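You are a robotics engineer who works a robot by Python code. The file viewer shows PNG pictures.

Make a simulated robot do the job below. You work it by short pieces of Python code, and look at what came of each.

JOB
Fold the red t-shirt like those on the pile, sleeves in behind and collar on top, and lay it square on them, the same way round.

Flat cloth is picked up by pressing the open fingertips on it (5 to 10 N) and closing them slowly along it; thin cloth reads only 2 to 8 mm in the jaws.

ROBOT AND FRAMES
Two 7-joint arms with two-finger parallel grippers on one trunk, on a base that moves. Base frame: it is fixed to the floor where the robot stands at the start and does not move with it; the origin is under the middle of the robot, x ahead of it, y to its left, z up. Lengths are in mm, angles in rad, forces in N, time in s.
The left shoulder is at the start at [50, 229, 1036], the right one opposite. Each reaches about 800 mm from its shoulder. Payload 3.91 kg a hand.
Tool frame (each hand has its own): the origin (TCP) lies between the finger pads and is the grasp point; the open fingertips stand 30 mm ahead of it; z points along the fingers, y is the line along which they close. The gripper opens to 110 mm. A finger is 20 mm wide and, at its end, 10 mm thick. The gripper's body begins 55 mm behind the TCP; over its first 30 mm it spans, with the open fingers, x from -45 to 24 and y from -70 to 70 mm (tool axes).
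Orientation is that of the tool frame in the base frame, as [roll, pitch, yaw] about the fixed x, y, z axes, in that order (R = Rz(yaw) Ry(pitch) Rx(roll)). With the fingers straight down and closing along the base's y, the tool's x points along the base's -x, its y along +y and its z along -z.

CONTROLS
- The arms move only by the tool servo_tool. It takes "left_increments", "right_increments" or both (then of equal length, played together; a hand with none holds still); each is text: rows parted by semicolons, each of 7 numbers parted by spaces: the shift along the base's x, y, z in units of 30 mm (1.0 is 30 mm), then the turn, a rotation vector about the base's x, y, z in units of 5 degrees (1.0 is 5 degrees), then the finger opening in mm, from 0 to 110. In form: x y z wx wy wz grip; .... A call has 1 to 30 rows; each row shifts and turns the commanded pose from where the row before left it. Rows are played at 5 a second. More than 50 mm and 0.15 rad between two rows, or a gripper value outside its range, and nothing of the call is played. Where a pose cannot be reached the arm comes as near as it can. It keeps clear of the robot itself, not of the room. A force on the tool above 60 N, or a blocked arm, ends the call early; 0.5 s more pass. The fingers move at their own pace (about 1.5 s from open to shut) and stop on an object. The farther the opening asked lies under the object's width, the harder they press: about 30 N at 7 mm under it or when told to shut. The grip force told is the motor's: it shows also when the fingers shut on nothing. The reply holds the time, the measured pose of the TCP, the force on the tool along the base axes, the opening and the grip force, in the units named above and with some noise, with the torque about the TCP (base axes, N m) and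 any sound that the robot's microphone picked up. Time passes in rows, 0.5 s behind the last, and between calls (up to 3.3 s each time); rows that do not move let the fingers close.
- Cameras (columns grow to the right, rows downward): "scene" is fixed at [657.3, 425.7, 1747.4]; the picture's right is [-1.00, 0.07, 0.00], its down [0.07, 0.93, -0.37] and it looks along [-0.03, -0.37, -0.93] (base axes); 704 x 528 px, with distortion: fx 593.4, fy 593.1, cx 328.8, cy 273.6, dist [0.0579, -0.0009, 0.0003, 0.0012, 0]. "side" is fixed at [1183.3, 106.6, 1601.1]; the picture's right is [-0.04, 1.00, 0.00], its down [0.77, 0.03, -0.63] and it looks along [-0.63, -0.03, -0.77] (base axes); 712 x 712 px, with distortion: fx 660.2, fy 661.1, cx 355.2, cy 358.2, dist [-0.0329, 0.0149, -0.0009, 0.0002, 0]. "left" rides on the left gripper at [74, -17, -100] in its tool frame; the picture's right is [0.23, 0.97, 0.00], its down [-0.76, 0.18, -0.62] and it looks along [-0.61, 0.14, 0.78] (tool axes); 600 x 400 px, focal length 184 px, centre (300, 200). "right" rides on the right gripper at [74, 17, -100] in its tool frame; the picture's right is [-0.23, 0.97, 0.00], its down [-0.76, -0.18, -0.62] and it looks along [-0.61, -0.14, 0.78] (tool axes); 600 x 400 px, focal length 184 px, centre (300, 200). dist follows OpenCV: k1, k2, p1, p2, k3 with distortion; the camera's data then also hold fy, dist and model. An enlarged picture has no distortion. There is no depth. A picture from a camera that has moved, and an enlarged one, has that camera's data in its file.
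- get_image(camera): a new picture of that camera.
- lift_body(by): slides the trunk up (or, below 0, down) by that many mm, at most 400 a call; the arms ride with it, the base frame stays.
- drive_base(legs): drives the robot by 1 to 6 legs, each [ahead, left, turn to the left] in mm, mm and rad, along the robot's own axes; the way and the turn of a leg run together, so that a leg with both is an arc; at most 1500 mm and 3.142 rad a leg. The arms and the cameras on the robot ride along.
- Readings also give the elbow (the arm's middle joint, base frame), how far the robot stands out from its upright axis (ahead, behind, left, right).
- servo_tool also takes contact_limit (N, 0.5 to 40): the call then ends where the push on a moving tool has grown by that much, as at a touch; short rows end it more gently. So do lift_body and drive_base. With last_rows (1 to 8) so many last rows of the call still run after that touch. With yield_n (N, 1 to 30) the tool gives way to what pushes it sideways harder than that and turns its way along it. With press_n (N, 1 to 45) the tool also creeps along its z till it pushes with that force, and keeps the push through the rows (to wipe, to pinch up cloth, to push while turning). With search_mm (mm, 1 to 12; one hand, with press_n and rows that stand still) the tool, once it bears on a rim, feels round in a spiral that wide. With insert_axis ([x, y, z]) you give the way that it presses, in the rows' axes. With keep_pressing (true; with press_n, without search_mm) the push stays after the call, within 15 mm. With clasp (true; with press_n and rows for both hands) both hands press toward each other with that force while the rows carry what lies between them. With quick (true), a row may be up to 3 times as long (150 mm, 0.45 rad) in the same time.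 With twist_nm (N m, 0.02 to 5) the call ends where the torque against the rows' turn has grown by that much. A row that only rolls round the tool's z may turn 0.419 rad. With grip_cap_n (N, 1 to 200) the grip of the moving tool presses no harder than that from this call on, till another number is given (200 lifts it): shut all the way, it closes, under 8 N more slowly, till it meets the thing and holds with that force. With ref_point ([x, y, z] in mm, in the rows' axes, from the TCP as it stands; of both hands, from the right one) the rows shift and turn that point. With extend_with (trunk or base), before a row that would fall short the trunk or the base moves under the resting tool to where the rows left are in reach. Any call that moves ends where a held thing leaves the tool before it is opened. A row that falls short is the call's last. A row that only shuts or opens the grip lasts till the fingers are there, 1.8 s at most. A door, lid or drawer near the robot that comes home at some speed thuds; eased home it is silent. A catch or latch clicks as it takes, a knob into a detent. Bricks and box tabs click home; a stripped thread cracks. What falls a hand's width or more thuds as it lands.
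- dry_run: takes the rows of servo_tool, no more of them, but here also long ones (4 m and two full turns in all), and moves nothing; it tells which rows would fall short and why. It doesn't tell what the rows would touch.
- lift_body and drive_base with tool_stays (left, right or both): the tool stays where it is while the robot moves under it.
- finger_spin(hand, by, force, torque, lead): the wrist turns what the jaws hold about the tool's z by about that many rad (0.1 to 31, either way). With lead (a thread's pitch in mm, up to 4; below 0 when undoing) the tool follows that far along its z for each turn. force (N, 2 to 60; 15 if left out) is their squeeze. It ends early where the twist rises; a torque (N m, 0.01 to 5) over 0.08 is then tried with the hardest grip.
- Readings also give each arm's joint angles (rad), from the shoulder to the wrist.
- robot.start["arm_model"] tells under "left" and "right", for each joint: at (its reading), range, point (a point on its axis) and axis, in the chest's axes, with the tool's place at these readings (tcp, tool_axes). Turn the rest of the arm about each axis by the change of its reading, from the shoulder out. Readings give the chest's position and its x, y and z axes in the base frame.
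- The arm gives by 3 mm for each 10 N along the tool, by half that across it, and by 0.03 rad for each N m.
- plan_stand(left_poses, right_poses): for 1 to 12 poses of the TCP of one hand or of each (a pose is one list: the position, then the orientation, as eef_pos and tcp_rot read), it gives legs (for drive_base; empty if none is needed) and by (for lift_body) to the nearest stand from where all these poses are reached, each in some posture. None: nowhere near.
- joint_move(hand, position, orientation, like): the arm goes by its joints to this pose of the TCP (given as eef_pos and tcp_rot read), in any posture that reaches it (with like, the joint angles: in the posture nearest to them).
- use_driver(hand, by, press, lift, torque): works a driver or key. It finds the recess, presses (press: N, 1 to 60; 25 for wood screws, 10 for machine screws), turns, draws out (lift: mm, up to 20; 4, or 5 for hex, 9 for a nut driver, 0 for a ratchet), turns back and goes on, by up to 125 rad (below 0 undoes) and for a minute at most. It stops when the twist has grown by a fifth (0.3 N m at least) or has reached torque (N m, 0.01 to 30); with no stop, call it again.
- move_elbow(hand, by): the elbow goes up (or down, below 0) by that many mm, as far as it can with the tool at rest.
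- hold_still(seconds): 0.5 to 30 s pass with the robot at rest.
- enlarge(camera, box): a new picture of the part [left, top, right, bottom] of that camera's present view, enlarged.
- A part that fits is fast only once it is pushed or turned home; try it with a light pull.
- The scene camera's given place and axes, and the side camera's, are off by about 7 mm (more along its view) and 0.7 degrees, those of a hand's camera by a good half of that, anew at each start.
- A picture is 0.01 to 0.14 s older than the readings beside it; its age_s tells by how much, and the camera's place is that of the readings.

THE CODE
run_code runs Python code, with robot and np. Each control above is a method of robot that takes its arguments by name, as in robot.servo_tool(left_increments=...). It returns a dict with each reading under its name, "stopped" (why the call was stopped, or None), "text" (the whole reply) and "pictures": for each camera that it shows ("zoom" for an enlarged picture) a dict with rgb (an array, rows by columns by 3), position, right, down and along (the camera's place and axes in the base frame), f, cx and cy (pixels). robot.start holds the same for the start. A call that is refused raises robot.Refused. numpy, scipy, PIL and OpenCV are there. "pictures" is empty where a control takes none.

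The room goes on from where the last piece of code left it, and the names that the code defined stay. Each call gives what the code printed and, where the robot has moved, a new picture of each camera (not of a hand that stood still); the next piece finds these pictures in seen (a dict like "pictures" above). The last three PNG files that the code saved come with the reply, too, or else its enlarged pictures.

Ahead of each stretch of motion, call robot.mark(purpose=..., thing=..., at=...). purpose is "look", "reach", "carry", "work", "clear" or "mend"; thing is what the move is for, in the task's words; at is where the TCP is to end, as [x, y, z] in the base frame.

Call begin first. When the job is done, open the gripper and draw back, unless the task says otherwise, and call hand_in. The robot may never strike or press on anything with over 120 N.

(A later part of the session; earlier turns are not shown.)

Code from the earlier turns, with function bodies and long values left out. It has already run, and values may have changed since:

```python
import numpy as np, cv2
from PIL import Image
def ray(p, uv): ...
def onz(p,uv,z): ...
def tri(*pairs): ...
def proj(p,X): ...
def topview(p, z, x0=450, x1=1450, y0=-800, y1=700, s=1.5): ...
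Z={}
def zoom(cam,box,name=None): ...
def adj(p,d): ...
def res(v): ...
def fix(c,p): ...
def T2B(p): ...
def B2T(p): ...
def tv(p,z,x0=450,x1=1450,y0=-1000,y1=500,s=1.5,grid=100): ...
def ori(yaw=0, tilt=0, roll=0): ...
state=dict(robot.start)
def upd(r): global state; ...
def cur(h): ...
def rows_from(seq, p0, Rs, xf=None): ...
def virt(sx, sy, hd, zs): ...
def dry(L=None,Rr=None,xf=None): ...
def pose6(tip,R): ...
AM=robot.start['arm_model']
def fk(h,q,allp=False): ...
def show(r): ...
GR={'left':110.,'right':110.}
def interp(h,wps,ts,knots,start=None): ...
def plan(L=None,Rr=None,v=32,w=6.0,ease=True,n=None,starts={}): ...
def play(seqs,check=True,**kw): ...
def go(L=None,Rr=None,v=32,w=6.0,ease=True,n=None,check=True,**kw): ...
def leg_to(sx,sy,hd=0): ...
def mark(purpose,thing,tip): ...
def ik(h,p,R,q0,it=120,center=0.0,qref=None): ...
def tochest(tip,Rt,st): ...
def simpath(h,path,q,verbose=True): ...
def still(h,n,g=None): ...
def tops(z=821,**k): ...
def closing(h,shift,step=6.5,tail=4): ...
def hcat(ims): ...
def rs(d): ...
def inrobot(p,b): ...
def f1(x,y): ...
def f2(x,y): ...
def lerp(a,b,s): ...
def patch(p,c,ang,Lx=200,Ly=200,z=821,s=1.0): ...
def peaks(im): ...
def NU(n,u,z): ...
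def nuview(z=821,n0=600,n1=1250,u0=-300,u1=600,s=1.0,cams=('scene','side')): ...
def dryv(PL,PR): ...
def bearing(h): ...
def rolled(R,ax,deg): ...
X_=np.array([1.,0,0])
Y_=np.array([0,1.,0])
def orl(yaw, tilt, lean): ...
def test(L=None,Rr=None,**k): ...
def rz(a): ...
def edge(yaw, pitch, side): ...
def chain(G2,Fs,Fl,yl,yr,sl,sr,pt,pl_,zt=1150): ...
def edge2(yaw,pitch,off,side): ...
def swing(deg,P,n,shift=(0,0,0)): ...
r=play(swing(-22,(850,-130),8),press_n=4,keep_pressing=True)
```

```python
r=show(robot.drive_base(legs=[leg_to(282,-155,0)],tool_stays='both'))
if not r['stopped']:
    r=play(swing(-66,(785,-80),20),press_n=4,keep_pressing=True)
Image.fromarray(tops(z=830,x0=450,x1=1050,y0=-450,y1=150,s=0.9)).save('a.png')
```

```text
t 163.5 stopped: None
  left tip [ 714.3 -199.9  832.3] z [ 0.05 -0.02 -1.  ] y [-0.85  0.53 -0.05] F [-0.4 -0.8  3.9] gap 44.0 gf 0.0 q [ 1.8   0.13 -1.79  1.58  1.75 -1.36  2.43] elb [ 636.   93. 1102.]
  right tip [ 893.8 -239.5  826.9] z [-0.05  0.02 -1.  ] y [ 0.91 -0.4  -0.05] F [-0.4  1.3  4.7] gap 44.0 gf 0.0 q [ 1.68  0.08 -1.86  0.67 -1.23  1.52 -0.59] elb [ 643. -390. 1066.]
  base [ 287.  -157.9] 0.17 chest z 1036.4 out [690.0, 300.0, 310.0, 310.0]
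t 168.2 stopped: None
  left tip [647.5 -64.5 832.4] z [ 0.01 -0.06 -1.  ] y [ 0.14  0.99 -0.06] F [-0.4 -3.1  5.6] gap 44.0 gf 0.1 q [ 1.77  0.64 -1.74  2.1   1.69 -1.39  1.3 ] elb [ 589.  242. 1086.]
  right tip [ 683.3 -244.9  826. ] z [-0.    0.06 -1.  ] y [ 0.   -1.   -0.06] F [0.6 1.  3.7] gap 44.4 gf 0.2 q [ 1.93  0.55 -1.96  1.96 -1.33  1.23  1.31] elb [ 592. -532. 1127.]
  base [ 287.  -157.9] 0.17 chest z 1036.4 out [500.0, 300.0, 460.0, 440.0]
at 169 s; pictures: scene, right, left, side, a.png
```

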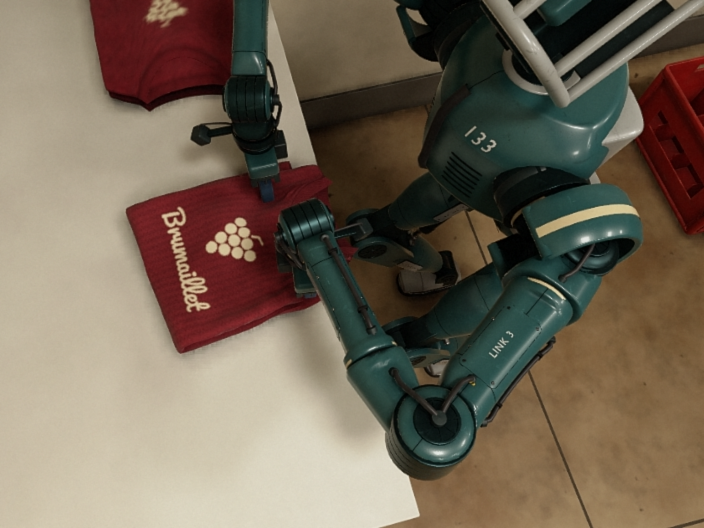

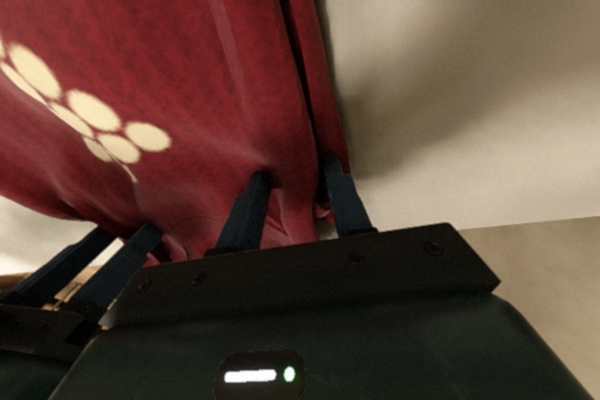

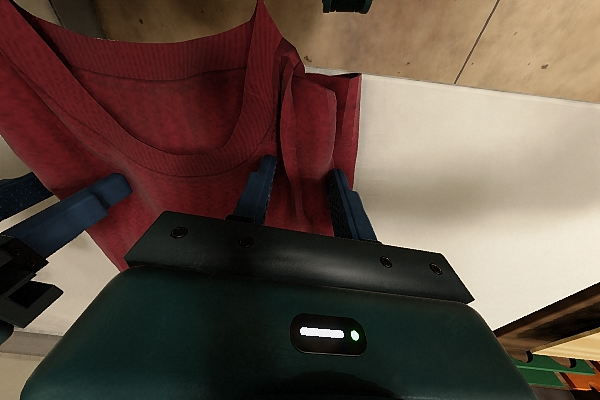

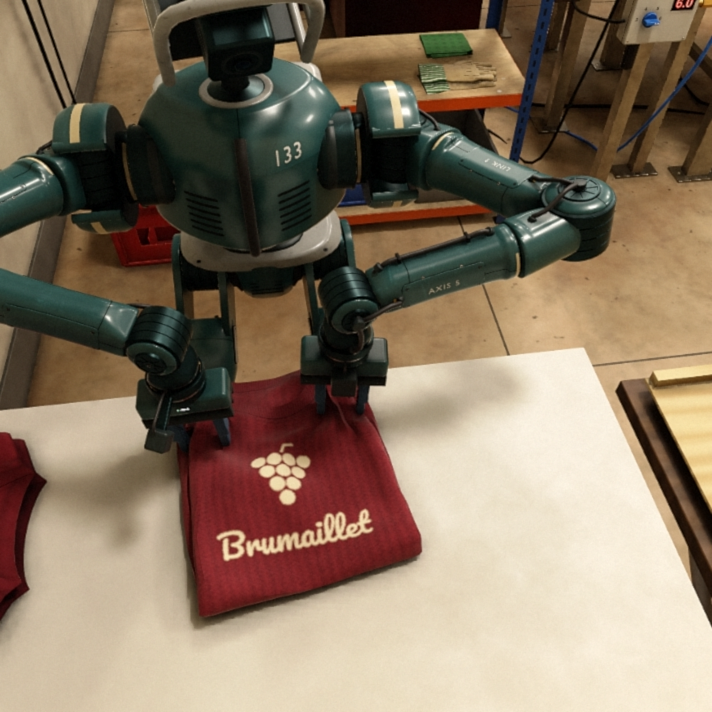

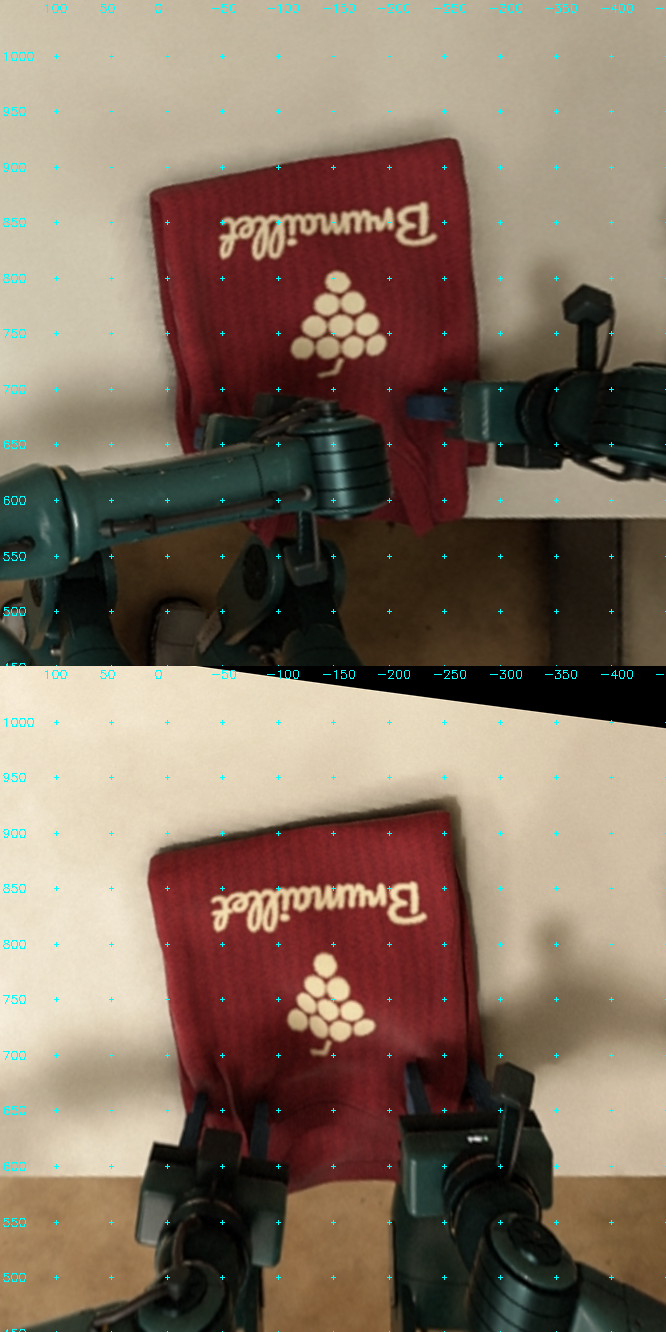

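```python
pl,Rl=cur('left');pr,Rr_=cur('right')
s=plan([((603,-60,pl[2]),rz(-6)@Rl,44)],[((595,-245,pr[2]),rz(-8)@Rr_,44)],v=10)
r=play(s,press_n=4)
if r and not r['stopped']:
    mark('clear','folded red t-shirt',(600,-150,900))
    pl,Rl=cur('left');pr,Rr_=cur('right')
    r=go([(pl+[0,0,35],Rl,44),(pl+[0,35,85],ori(-8,0),60)],[(pr+[0,0,35],Rr_,44),(pr+[0,-35,85],ori(-185,0),60)],v=22)
Image.fromarray(tops(z=830,x0=450,x1=1050,y0=-450,y1=150,s=0.9)).save('a.png')
```

```text
t 171.2 stopped: None
  left tip [603.8 -59.7 831.8] z [ 0.01 -0.06 -1.  ] y [ 0.24  0.97 -0.05] F [ 0.6 -0.9  4.3] gap 44.0 gf 0.2 q [ 1.78  0.68 -1.72  2.26  1.67 -1.39  1.33] elb [ 582.  251. 1085.]
  right tip [ 595.3 -244.3  825.8] z [ 0.01  0.06 -1.  ] y [-0.14 -0.99 -0.06] F [1.3 0.8 3.7] gap 44.4 gf 0.3 q [ 1.99  0.59 -1.96  2.28 -1.4   1.18  1.74] elb [ 581. -543. 1139.]
  base [ 287.  -157.9] 0.17 chest z 1036.4 out [410.0, 300.0, 470.0, 460.0]
t 173.2 stopped: None
  left tip [602.9 -24.  915.8] z [-0.  0. -1.] y [0.14 0.99 0.  ] F [-0.4 -0.3 -0.5] gap 58.8 gf 0.0 q [ 1.94  0.76 -1.59  2.23  1.93 -1.6   1.33] elb [ 555.  272. 1122.]
  right tip [ 595.4 -279.4  909.9] z [ 0.  0. -1.] y [-0.08 -1.   -0.  ] F [-0.1  0.2  0.5] gap 58.4 gf 0.1 q [ 2.15  0.71 -1.82  2.26 -1.14  1.42  1.54] elb [ 544. -573. 1167.]
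  base [ 287.  -157.9] 0.17 chest z 1036.5 out [410.0, 300.0, 490.0, 480.0]
at 173 s; pictures: scene, right, left, side, a.png
```

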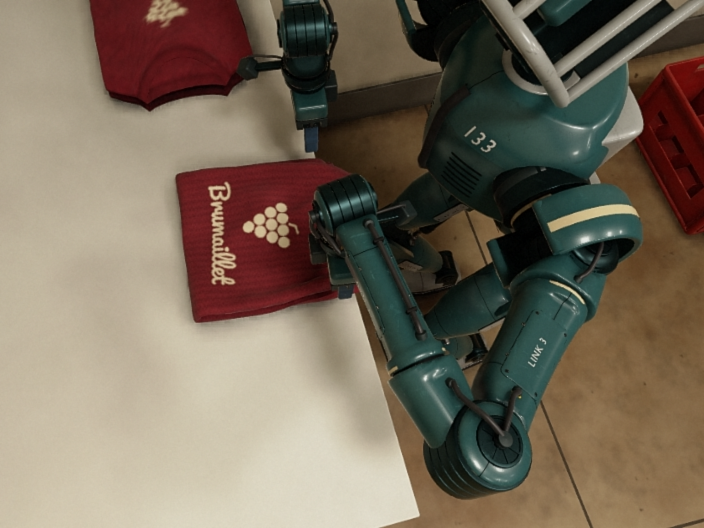

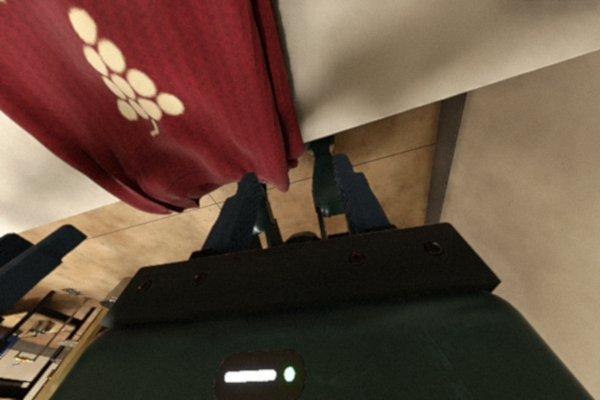

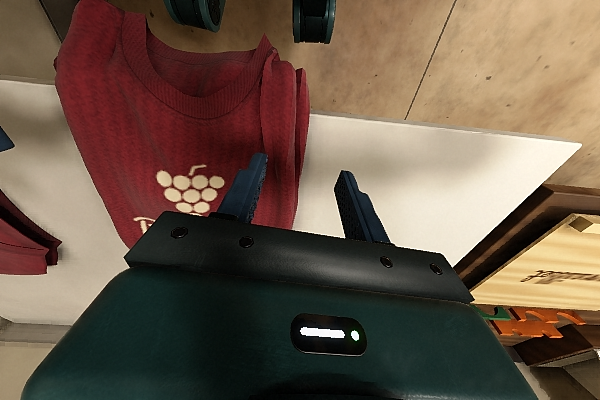

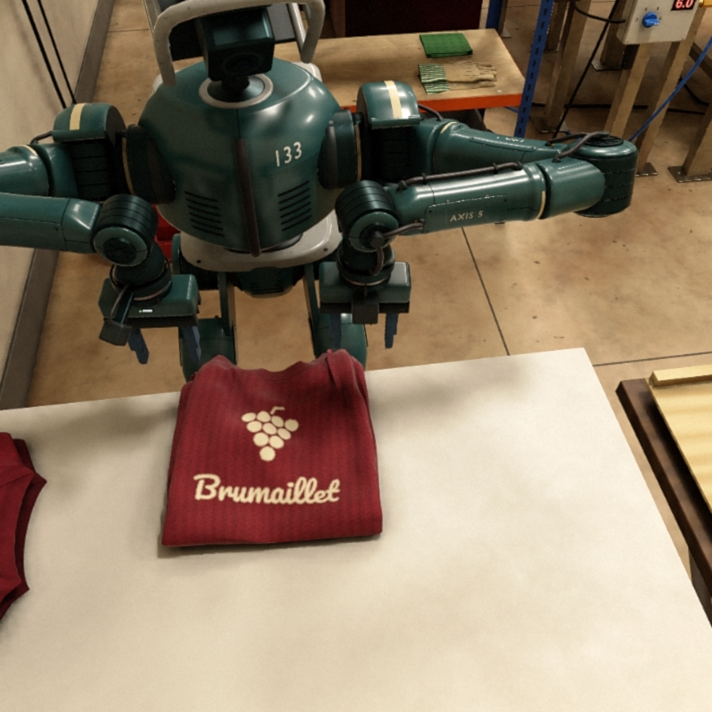

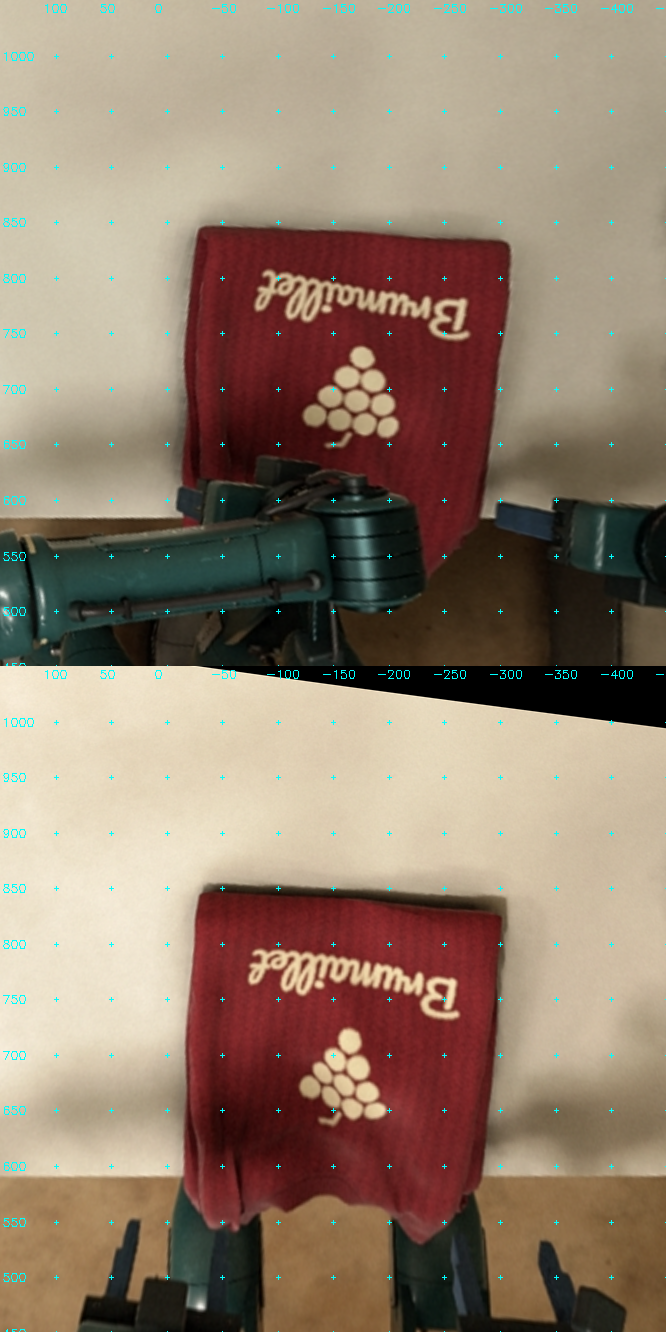

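```python
mark('reach','overhanging collar end of the folded red t-shirt',(574,-150,800))
r=show(robot.drive_base(legs=[leg_to(55,-150,0)]))
if not r['stopped']:
    p6=pose6((440,-285,915),edge2(0,15,30,-1))
    p,R=tochest((440,-285,915),edge2(0,15,30,-1),(55,-150,0,1036));q,ep,er,pts=ik('right',p,R,[1.4,0.9,-1.7,2.2,0.2,-1.0,-0.2]);print(q.round(2),ep,er)
    try:
        r=show(robot.joint_move(hand='right',position=[float(a) for a in p6[:3]],orientation=[float(a) for a in p6[3:]],like=[float(a) for a in q]))
    except robot.Refused as e: print('refused',e)
```

```text
t 175.2 stopped: None
  left tip [375.  -16.9 915.7] z [-0.  0. -1.] y [0.14 0.99 0.  ] F [-0.5 -0.2 -0.5] gap 58.8 gf 0.0 q [ 1.94  0.76 -1.59  2.23  1.93 -1.6   1.33] elb [ 328.  279. 1122.]
  right tip [ 365.7 -272.5  910. ] z [-0. -0. -1.] y [-0.09 -1.    0.  ] F [-0.1  0.5  0.6] gap 58.4 gf 0.1 q [ 2.15  0.71 -1.82  2.26 -1.14  1.42  1.54] elb [ 313. -566. 1167.]
  base [  54.3 -151.7] -0.23 chest z 1036.4 out [410.0, 300.0, 490.0, 480.0]
[ 1.23  1.46 -1.67  2.51 -0.24 -0.76  0.09] 105.59344322981686 0.22877644503482947
refused it found no way there; nothing moved
at 175 s; pictures: scene, right, left, side
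```

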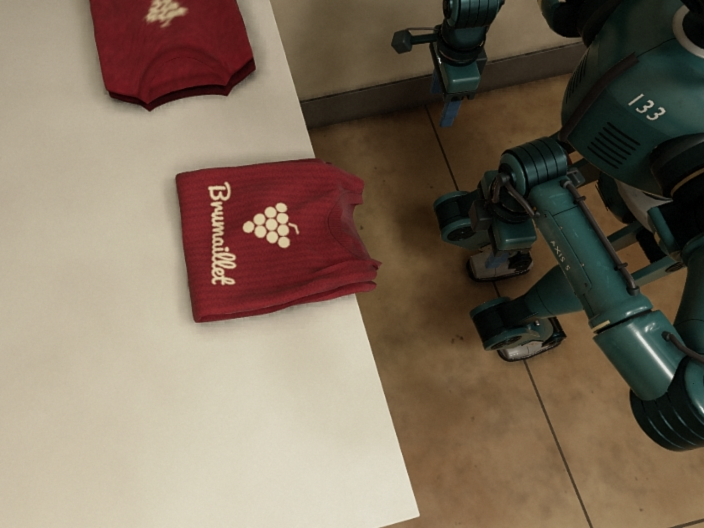

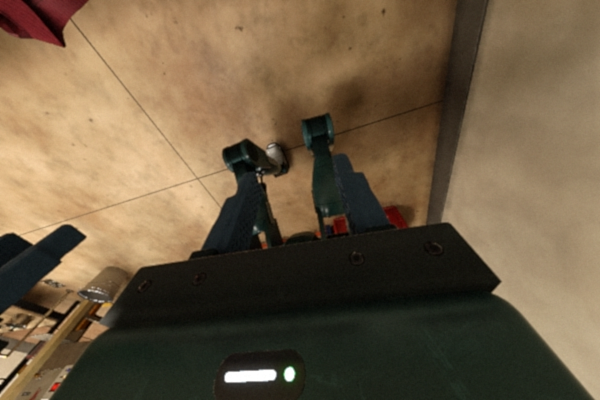

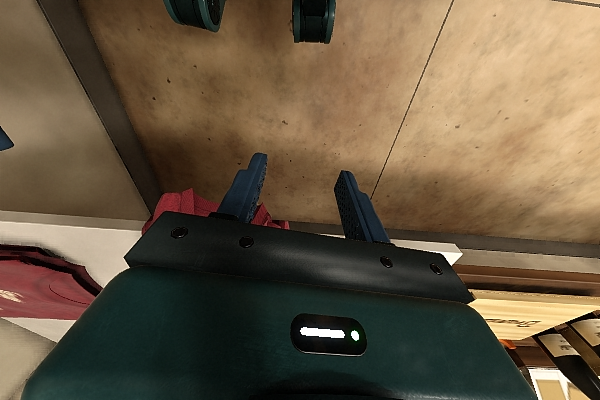

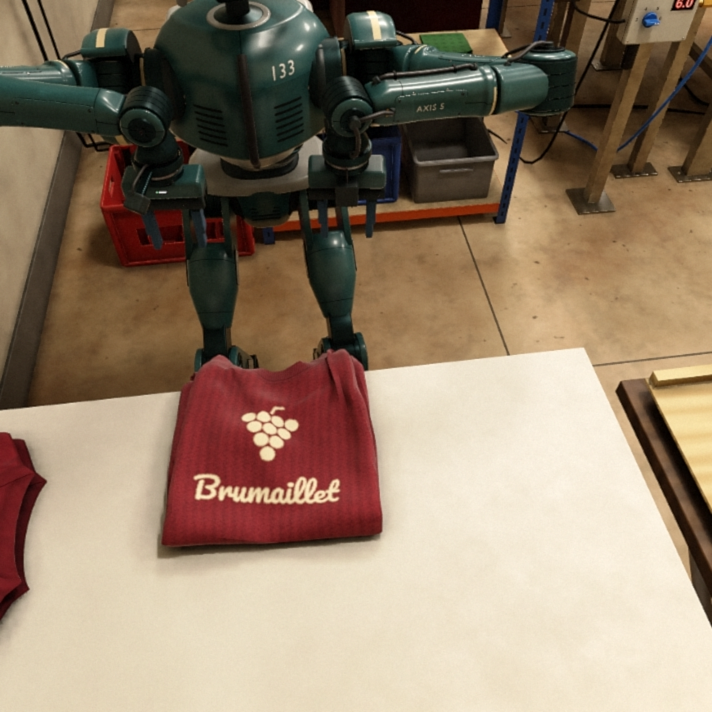

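```python
V4=dict(seen)
Z['s7']=zoom('scene',[280,140,420,320],'a.png');Z['d7']=zoom('side',[170,330,390,440],'b.png');Z['l7']=zoom('left',[130,160,310,260],'c.png')
```

```text
at 175 s; pictures: a.png, b.png, c.png
```

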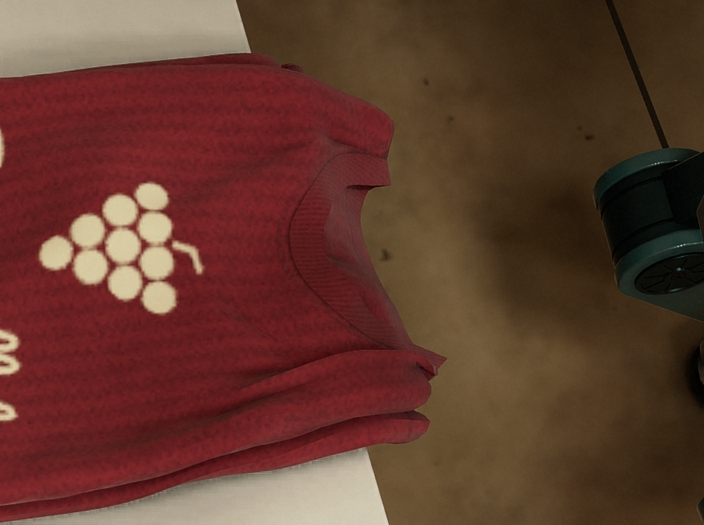

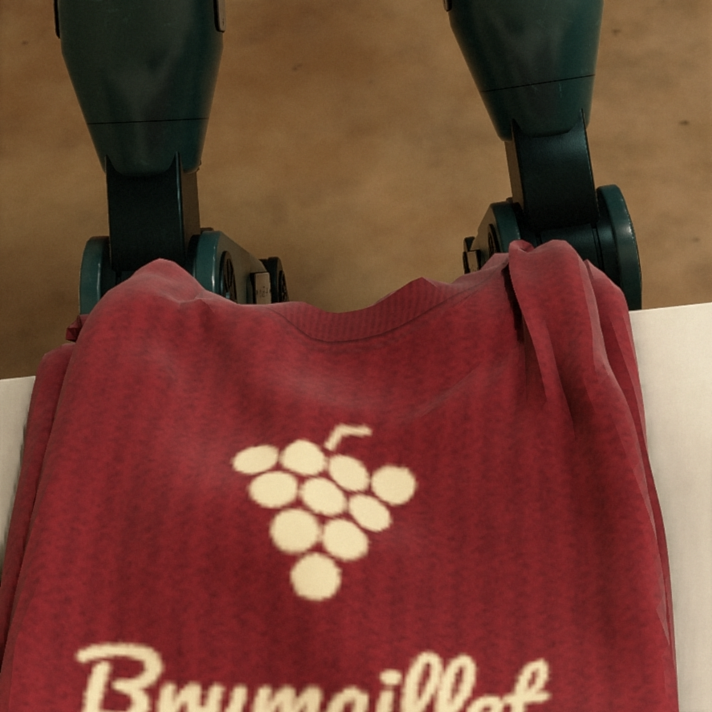

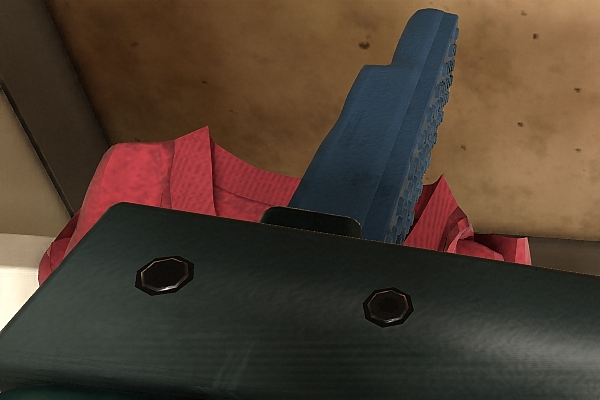

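```python
s7=fix('scene',Z['s7']);l7=fix('left',Z['l7']);d7=fix('side',Z['d7'])
for n,a,b in (('R collar tip',(390,186),(208,126)),('R shoulder',(393,122),(112,146)),('L collar tip',(447,359),(442,175)),('L hem',(428,432),(528,238))):
    x,e=tri((s7,a),(l7,b));print(n,B2T(x).round(0),e)
for n,a in (('R hem edge',(250,52)),('R hem end',(282,64)),('R lump',(303,69)),('R top edge at table',(255,66)),('L hem edge',(367,447)),('L top edge',(367,418))):
    print(n,B2T(onz(s7,a,820 if 'hem' in n else 835)).round(0))
st=(54.3,-151.7,-0.23,1036.4)
for tip,pt in (((470,-300,800),-15),((480,-290,830),0),((573,-245,812),-15),((573,-245,823),5)):
    p,R=tochest(tip,edge2(0,pt,28,-1),st);q,ep,er,pts=ik('right',p,R,[1.0,0.9,-1.6,2.2,-0.3,-0.8,0.1],center=0.2);print(tip,q.round(2),round(ep),round(er,2),(pts[3]+[54,-152,1036]).round(0))
for tip,pt in (((470,-45,800),-15),((573,-50,818),-15),((573,-50,830),5)):
    p,R=tochest(tip,edge2(0,pt,-8,1),st);q,ep,er,pts=ik('left',p,R,[1.34,0.73,-1.97,2.2,-0.34,-1.45,0.32],center=0.2);print(tip,q.round(2),round(ep),round(er,2),(pts[3]+[54,-152,1036]).round(0))
```

```text
R collar tip [ 511. -205.  764.] [1.8, 1.8]
R shoulder [ 503. -234.  797.] [3.5, 3.5]
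L collar tip [516. -71. 789.] [2.2, 2.2]
L hem [544. -23. 806.] [1.9, 1.9]
R hem edge [ 583. -287.  820.]
R hem end [ 566. -274.  820.]
R lump [ 557. -258.  835.]
R top edge at table [ 585. -267.  835.]
L hem edge [582. -16. 820.]
L top edge [579. -28. 835.]
(470, -300, 800) [ 0.4   1.08 -1.39  2.1  -1.65 -0.93  0.65] 0 0.0 [ 172. -645.  887.]
(480, -290, 830) [ 0.56  1.17 -1.39  2.34 -1.08 -0.78  0.37] 0 0.0 [ 181. -659.  920.]
(573, -245, 812) [ 0.61  0.81 -1.34  1.87 -1.45 -0.75  0.57] 0 0.0 [ 239. -593.  853.]
(573, -245, 823) [ 0.79  0.91 -1.38  2.09 -0.68 -0.68  0.17] 0 0.0 [ 253. -614.  894.]
(470, -45, 800) [ 0.27  0.73 -1.32  2.08 -1.47 -1.22  0.21] 0 0.0 [174. 269. 802.]
(573, -50, 818) [ 0.61  0.67 -1.4   1.89 -1.21 -1.17  0.28] 0 0.0 [253. 254. 829.]
(573, -50, 830) [ 0.83  0.74 -1.46  2.14 -0.59 -1.25  0.03] 0 0.0 [284. 272. 875.]
at 175 s; pictures: none, as the robot has not moved
```

```python
mark('mend','draw the folded red t-shirt further over the edge',(604,-150,830))
RL_=rolled(ori(-5,0),X_,-4);RR_=rolled(ori(-183,0),X_,6)
r=go([((570,-52,890),RL_,44),((618,-57,862),RL_,44),((620,-57,838),RL_,44)],[((580,-252,885),RR_,44),((632,-250,856),RR_,44),((634,-250,832),RR_,44)],v=30)
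if r and not r['stopped']:
    r=play({h:still(h,8) for h in ('left','right')},check=False,press_n=5,keep_pressing=True);bearing('left');bearing('right')
```

```text
t 178.1 stopped: None
  left tip [618.9 -57.5 838.3] z [-0.   -0.07 -1.  ] y [ 0.09  0.99 -0.07] F [-0.3 -0.2  0. ] gap 43.6 gf 0.0 q [ 1.68  0.34 -1.69  1.18  1.74 -1.49  0.74] elb [ 402.  165. 1066.]
  right tip [ 633.7 -249.8  832.8] z [ 0.    0.1  -0.99] y [-0.05 -0.99 -0.1 ] F [-0.3 -0.1  2.3] gap 43.6 gf 0.1 q [ 1.74  0.32 -1.85  1.1  -1.24  1.38  0.78] elb [ 399. -459. 1083.]
  base [  50.4 -146.7] -0.29 chest z 1036.8 out [680.0, 300.0, 390.0, 380.0]
t 180.1 stopped: None
  left tip [619.  -57.8 832.8] z [ 0.   -0.07 -1.  ] y [ 0.09  0.99 -0.07] F [-0.1  0.1  4.3] gap 43.6 gf 0.1 q [ 1.66  0.35 -1.69  1.18  1.73 -1.47  0.74] elb [ 402.  166. 1062.]
  right tip [ 633.5 -249.9  829.4] z [ 0.    0.11 -0.99] y [-0.05 -0.99 -0.11] F [-1.   0.1  4.1] gap 43.6 gf 0.1 q [ 1.74  0.32 -1.85  1.1  -1.25  1.37  0.78] elb [ 399. -459. 1081.]
  base [  50.4 -146.7] -0.29 chest z 1036.7 out [680.0, 300.0, 390.0, 380.0]
left F [-0.1  0.1  4.3] centre of push from tip middle [ 19. -12.   0.] along tool y -10.0
right F [-1.   0.1  4.1] centre of push from tip middle [14.  5.  0.] along tool y -6.0
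at 180 s; pictures: scene, right, left, side
```

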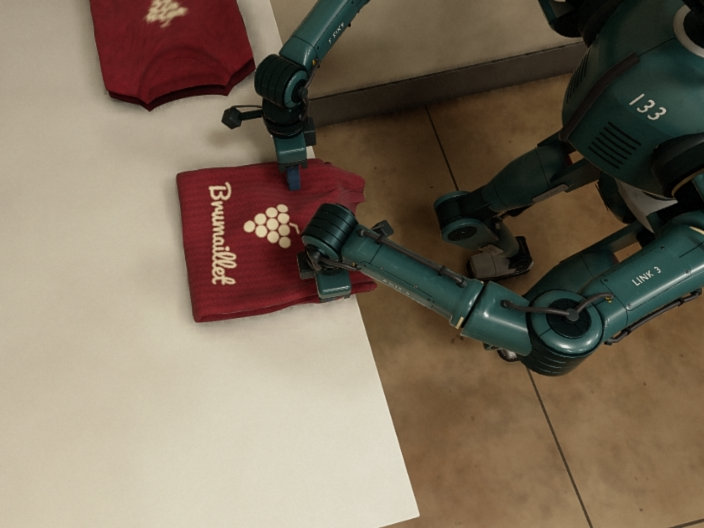

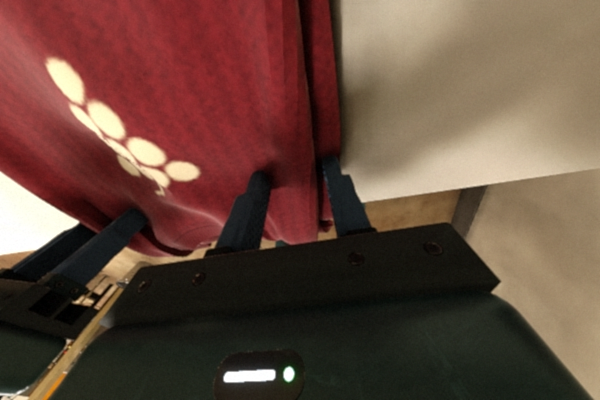

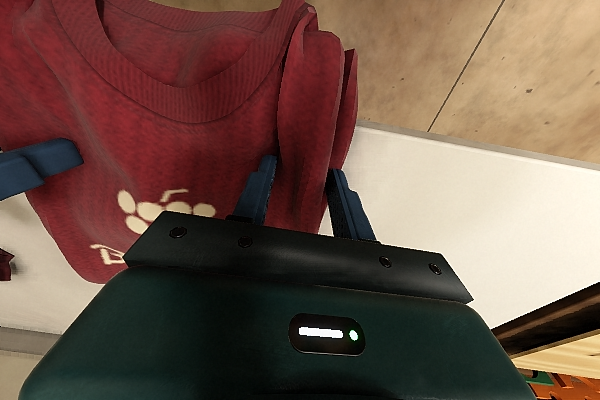

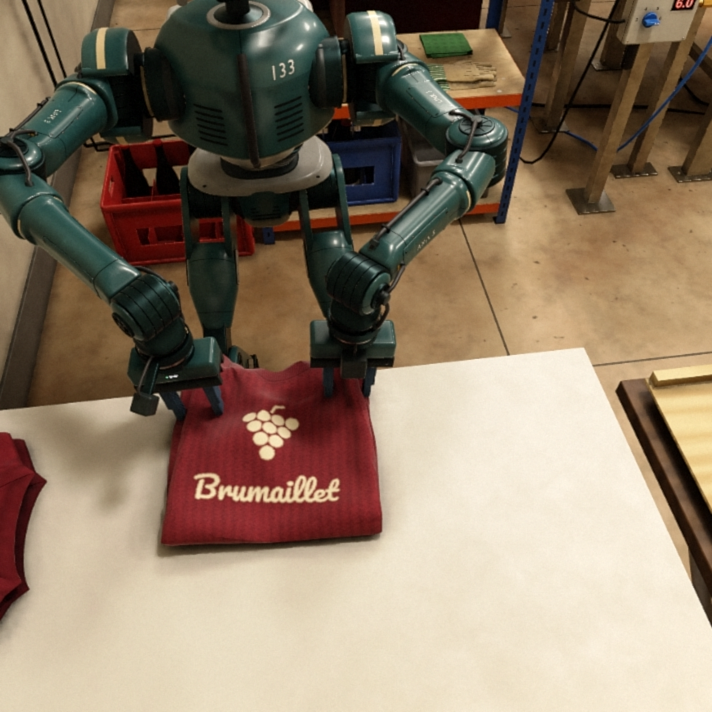

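```python
pl,Rl=cur('left');pr,Rr_=cur('right')
r=play(plan([(pl+[-15,0,0],Rl,44)],[(pr+[-32,0,0],Rr_,44)],v=7),press_n=5)
if r and not r['stopped']:
    mark('reach','overhanging collar end of the folded red t-shirt',(568,-150,785))
    pl,Rl=cur('left');pr,Rr_=cur('right')
    r=go([(pl+[0,0,38],Rl,44),((540,-20,890),ori(-5,15),70),((465,5,850),rolled(ori(-8,45),X_,25),110)],
         [(pr+[0,0,38],Rr_,44),((530,-290,885),ori(-183,-12),70),((440,-330,830),ori(-170,-35),110)],v=30,w=7.5)
Z['s8']=zoom('scene',[280,140,420,320],'a.png')
```

```text
t 182.0 stopped: None
  left tip [604.5 -58.  832.4] z [ 0.   -0.07 -1.  ] y [ 0.09  0.99 -0.07] F [ 0.4 -0.3  4.1] gap 43.6 gf 0.1 q [ 1.67  0.39 -1.68  1.27  1.72 -1.47  0.79] elb [ 399.  177. 1063.]
  right tip [ 602.1 -248.6  828. ] z [ 0.01  0.11 -0.99] y [-0.06 -0.99 -0.11] F [1.1 0.1 4.1] gap 43.6 gf 0.7 q [ 1.77  0.4  -1.86  1.3  -1.27  1.33  0.89] elb [ 391. -483. 1088.]
  base [  50.4 -146.7] -0.29 chest z 1036.7 out [650.0, 300.0, 400.0, 410.0]
NOT PLAYED right hand would fall short: row 12 (row 12: joint 4 at its end (1 is at the shoulder); short by 11.0 mm and 0.035 rad; the last pose is in reach with the trunk moved by 50.0 mm; with extend_with the robot looks for a place from which the rows are in reach)
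at 182 s; pictures: scene, right, left, side, a.png
```

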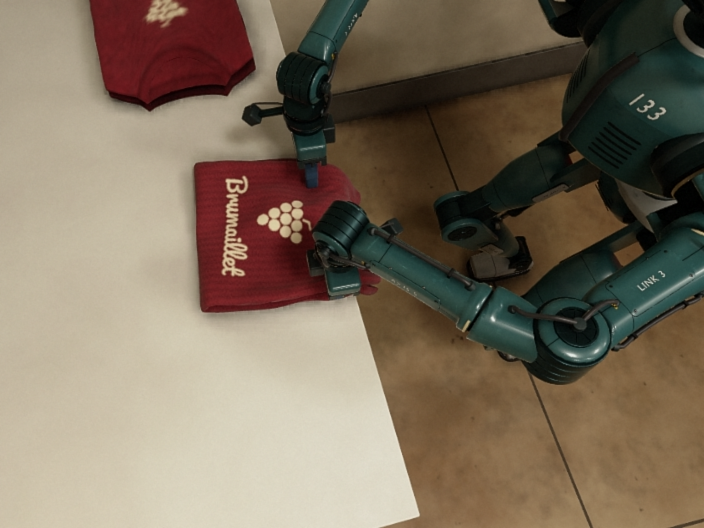

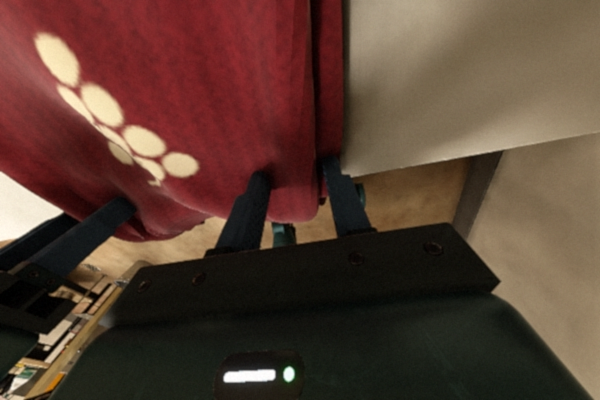

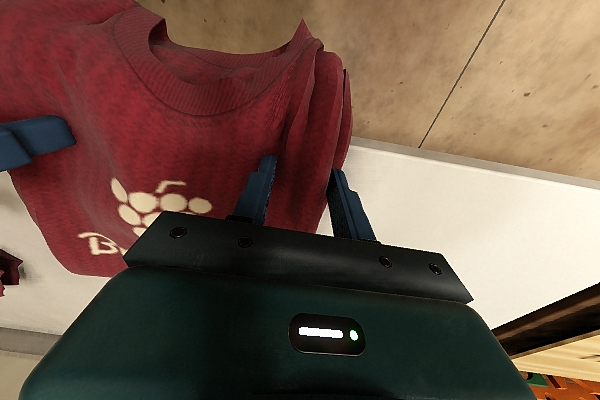

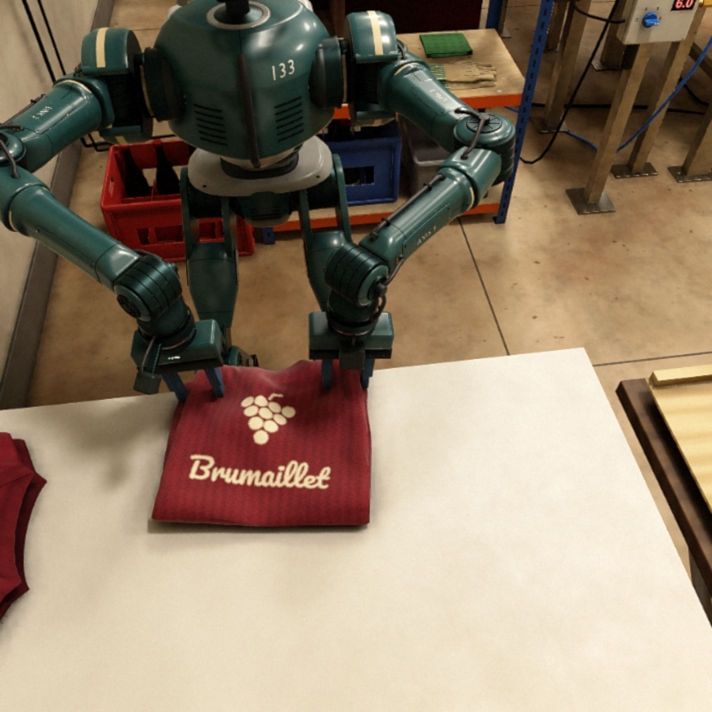

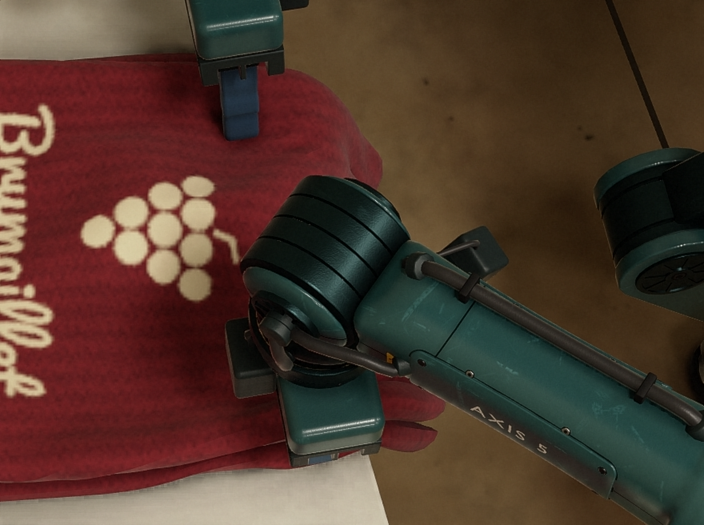

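```python
import inspect
print(cur('left')[0], cur('right')[0], GR)
print(state.keys())
```

```text
[604.50896157 -58.04801035 832.38241323] [ 602.10230214 -248.59658076  827.97671171] {'left': 44.0, 'right': 44.0}
dict_keys(['stopped', 'text', 'clock', 'left_eef_pos', 'left_tcp_rot', 'left_force', 'left_wrist_torque', 'left_finger_gap', 'left_finger_force', 'left_joint angles', 'left_elbow', 'right_eef_pos', 'right_tcp_rot', 'right_force', 'right_wrist_torque', 'right_finger_gap', 'right_finger_force', 'right_joint angles', 'right_elbow', 'trunk travel left (down, up)', 'robot x, y, heading', 'stands out', 'chest position', 'chest axes', 'pictures', 'arm_model', "left joints allow a turn about the tool's z of", "right joints allow a turn about the tool's z of", 'left_mean force', 'left_still pressing with', 'right_mean force', 'right_still pressing with', 'stopped in row 12 (left hand)', 'stopped in row 7 (left hand)', 'stops so far', 'stopped in leg 1'])
at 182 s; pictures: none, as the robot has not moved
```

```python
P={c:robot.get_image(camera=c)['pictures'][c] for c in ('scene','side','left','right')}
Image.fromarray(P['scene']['rgb']).save('a.png')
Image.fromarray(P['side']['rgb']).save('b.png')
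Image.fromarray(np.vstack([P['left']['rgb'],P['right']['rgb']])).save('c.png')
print(state['left_joint angles'],state['right_joint angles'])
print(np.round(AM['right']['range'],2), np.round(AM['left']['range'],2))
```

```text
[1.669, 0.386, -1.682, 1.271, 1.724, -1.468, 0.791] [1.766, 0.405, -1.862, 1.304, -1.271, 1.332, 0.894]
[[-1.15  2.97]
 [-0.4   2.57]
 [-2.57  2.57]
 [ 0.03  2.51]
 [-2.86  2.86]
 [-2.01  2.01]
 [-3.    3.  ]] [[-1.15  2.97]
 [-0.4   2.57]
 [-2.57  2.57]
 [ 0.03  2.51]
 [-2.86  2.86]
 [-2.01  2.01]
 [-3.    3.  ]]
at 184 s; pictures: a.png, b.png, c.png
```

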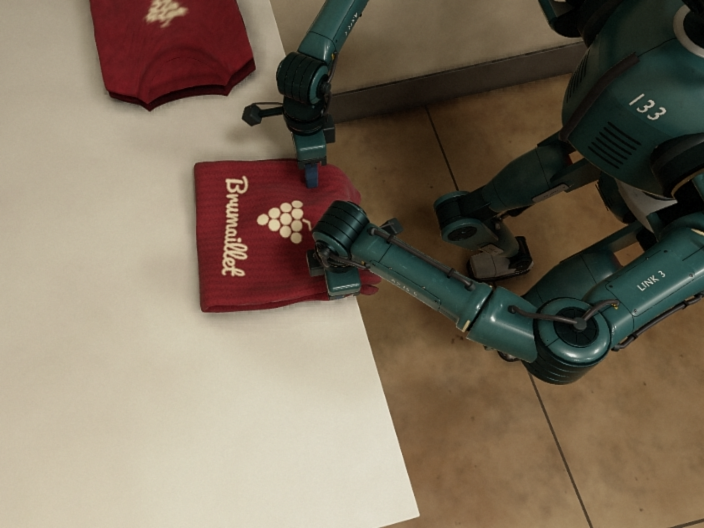

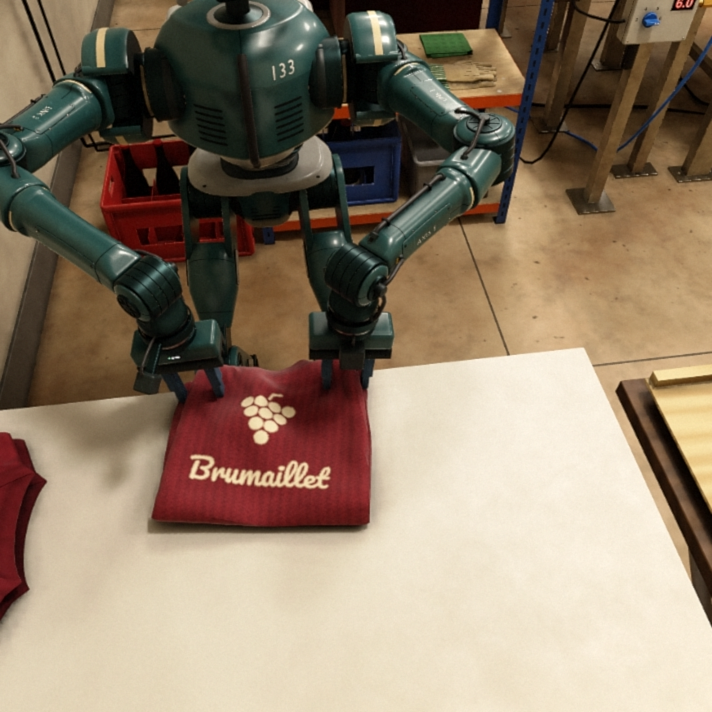

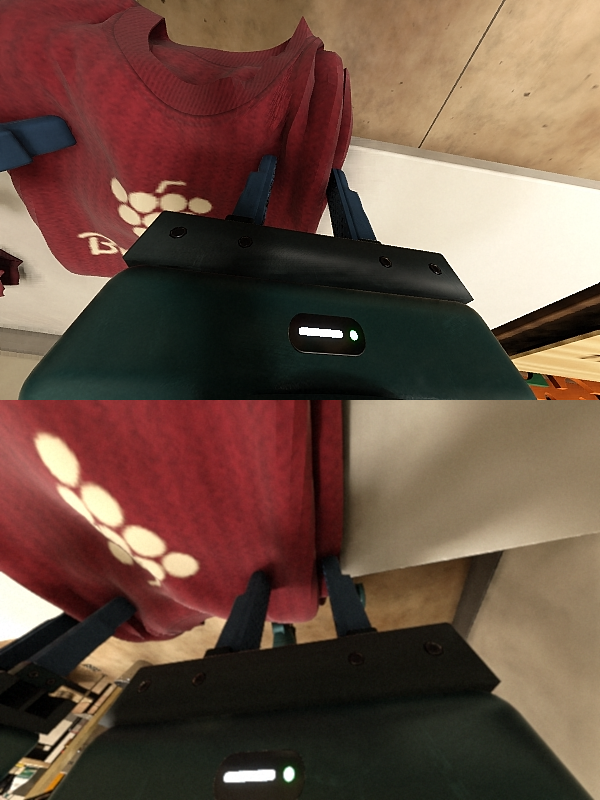

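```python
ST=(50,-147,0,1037)
print(B2T(state['chest position']))
pl,Rl=cur('left');pr,Rr_=cur('right')
qL=np.array(state['left_joint angles']);qR=np.array(state['right_joint angles'])
cp=B2T(state['chest position']);ST=(cp[0],cp[1],0,cp[2])
print('R')
qr1=simpath('right',[('now',pr,Rr_,ST),('up',(600,-252,868),Rr_,ST),('back',(520,-300,880),ori(-183,-12),ST)],qR)
print('L')
ql1=simpath('left',[('now',pl,Rl,ST),('up',(602,-56,872),Rl,ST),('back',(530,-30,885),ori(-30,0),ST),('b2',(480,-30,860),rolled(ori(-70),Y_,-40),ST),('pre',(470,-40,800),edge2(0,-15,-8,1),ST)],qL)
def gpts(tcp,R,gap):
    # some points of the gripper
    L=[[0,s*(gap/2+10),30] for s in(-1,1)]+[[x,y,z] for x in(-45,24) for y in(-70,70) for z in(-55,-85)]+[[100,0,-100]]
    return tcp+np.array(L)@R.T
def jpath(h,qa,qb,st,gap=44):
    for s in np.linspace(0,1,9):
        t,R=fk(h,qa+(qb-qa)*s);t=t+np.array([st[0],st[1],st[3]])
        G=gpts(t,R,gap)
        print('%.2f'%s,'tip',(t+30*R[:,2]).round(0),'z',R[:,2].round(2),'maxx',G[:,0].max().round(0),'minz',G[:,2].min().round(0))
for tip,R in (((470,-300,800),edge2(0,-15,28,-1)),((480,-300,790),edge2(0,-25,28,-1))):
    p,Rc=tochest(tip,R,ST);q,ep,er,pts=ik('right',p,Rc,[0.4,1.08,-1.39,2.1,-1.65,-0.93,0.65],center=0.2)
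    print(q.round(2),ep,er,(pts[3]+[ST[0],ST[1],ST[3]]).round(0))
    jpath('right',qr1,q,ST)
```

```text
[  53.33221293 -148.68818065 1036.7       ]
R
  now      [ 1.74  0.42 -1.82  1.31 -1.3   1.36  0.9 ] err 0 0.00 elb [ 391. -485. 1082.]
  up       [ 1.8   0.43 -1.79  1.31 -1.27  1.43  0.9 ] err 0 0.00 elb [ 387. -489. 1099.]
  back     [ 1.94  0.71 -1.83  1.91 -1.51  1.4   1.24] err 0 0.00 elb [ 337. -564. 1121.]
L
  now      [ 1.69  0.38 -1.71  1.27  1.75 -1.45  0.79] err 0 0.00 elb [ 397.  176. 1068.]
  up       [ 1.78  0.38 -1.74  1.27  1.83 -1.49  0.78] err 0 0.00 elb [ 393.  177. 1095.]
  back     [ 1.9   0.54 -1.8   1.64  1.85 -1.5   0.54] err 0 0.00 elb [ 367.  222. 1121.]
  b2       [ 1.9   0.67 -1.93  2.39  0.93 -1.41  0.61] err 0 0.00 elb [ 346.  259. 1112.]
  pre      [ 0.71  0.73 -1.82  2.08 -1.29 -1.55  0.28] err 0 0.00 elb [259. 272. 849.]
[ 0.32  1.08 -1.29  2.1  -1.68 -0.89  0.67] 1.530555893832145e-13 2.5719023234987032e-15 [ 160. -642.  884.]
0.00 tip [ 520. -300.  880.] z [ 0.21 -0.01 -0.98] maxx 591.0 minz 880.0
0.12 tip [ 514. -244.  833.] z [ 0.17  0.3  -0.94] maxx 590.0 minz 824.0
0.25 tip [ 504. -197.  807.] z [ 0.16  0.56 -0.81] maxx 581.0 minz 789.0
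0.38 tip [ 498. -167.  797.] z [ 0.2   0.76 -0.62] maxx 569.0 minz 773.0
0.50 tip [ 495. -156.  797.] z [ 0.29  0.87 -0.4 ] maxx 552.0 minz 760.0
0.62 tip [ 496. -167.  800.] z [ 0.43  0.88 -0.19] maxx 530.0 minz 740.0
0.75 tip [ 495. -197.  802.] z [ 0.59  0.81 -0.01] maxx 499.0 minz 726.0
0.88 tip [ 488. -243.  802.] z [0.74 0.67 0.13] maxx 494.0 minz 712.0
1.00 tip [ 470. -300.  800.] z [0.85 0.47 0.23] maxx 478.0 minz 701.0
[ 0.35  0.98 -1.32  1.91 -1.9  -1.02  0.78] 2.604892696897332e-13 9.43024823786992e-16 [ 172. -625.  862.]
0.00 tip [ 520. -300.  880.] z [ 0.21 -0.01 -0.98] maxx 591.0 minz 880.0
0.12 tip [ 527. -243.  835.] z [ 0.21  0.29 -0.93] maxx 598.0 minz 826.0
0.25 tip [ 530. -196.  809.] z [ 0.23  0.56 -0.8 ] maxx 597.0 minz 791.0
0.38 tip [ 532. -167.  797.] z [ 0.28  0.74 -0.61] maxx 591.0 minz 773.0
0.50 tip [ 534. -157.  793.] z [ 0.37  0.85 -0.38] maxx 577.0 minz 751.0
0.62 tip [ 534. -169.  793.] z [ 0.49  0.86 -0.15] maxx 555.0 minz 727.0
0.75 tip [ 527. -199.  792.] z [0.62 0.79 0.05] maxx 535.0 minz 707.0
0.88 tip [ 510. -245.  791.] z [0.73 0.65 0.23] maxx 521.0 minz 688.0
1.00 tip [ 480. -300.  790.] z [0.8  0.47 0.37] maxx 494.0 minz 675.0
at 184 s; pictures: none, as the robot has not moved
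```

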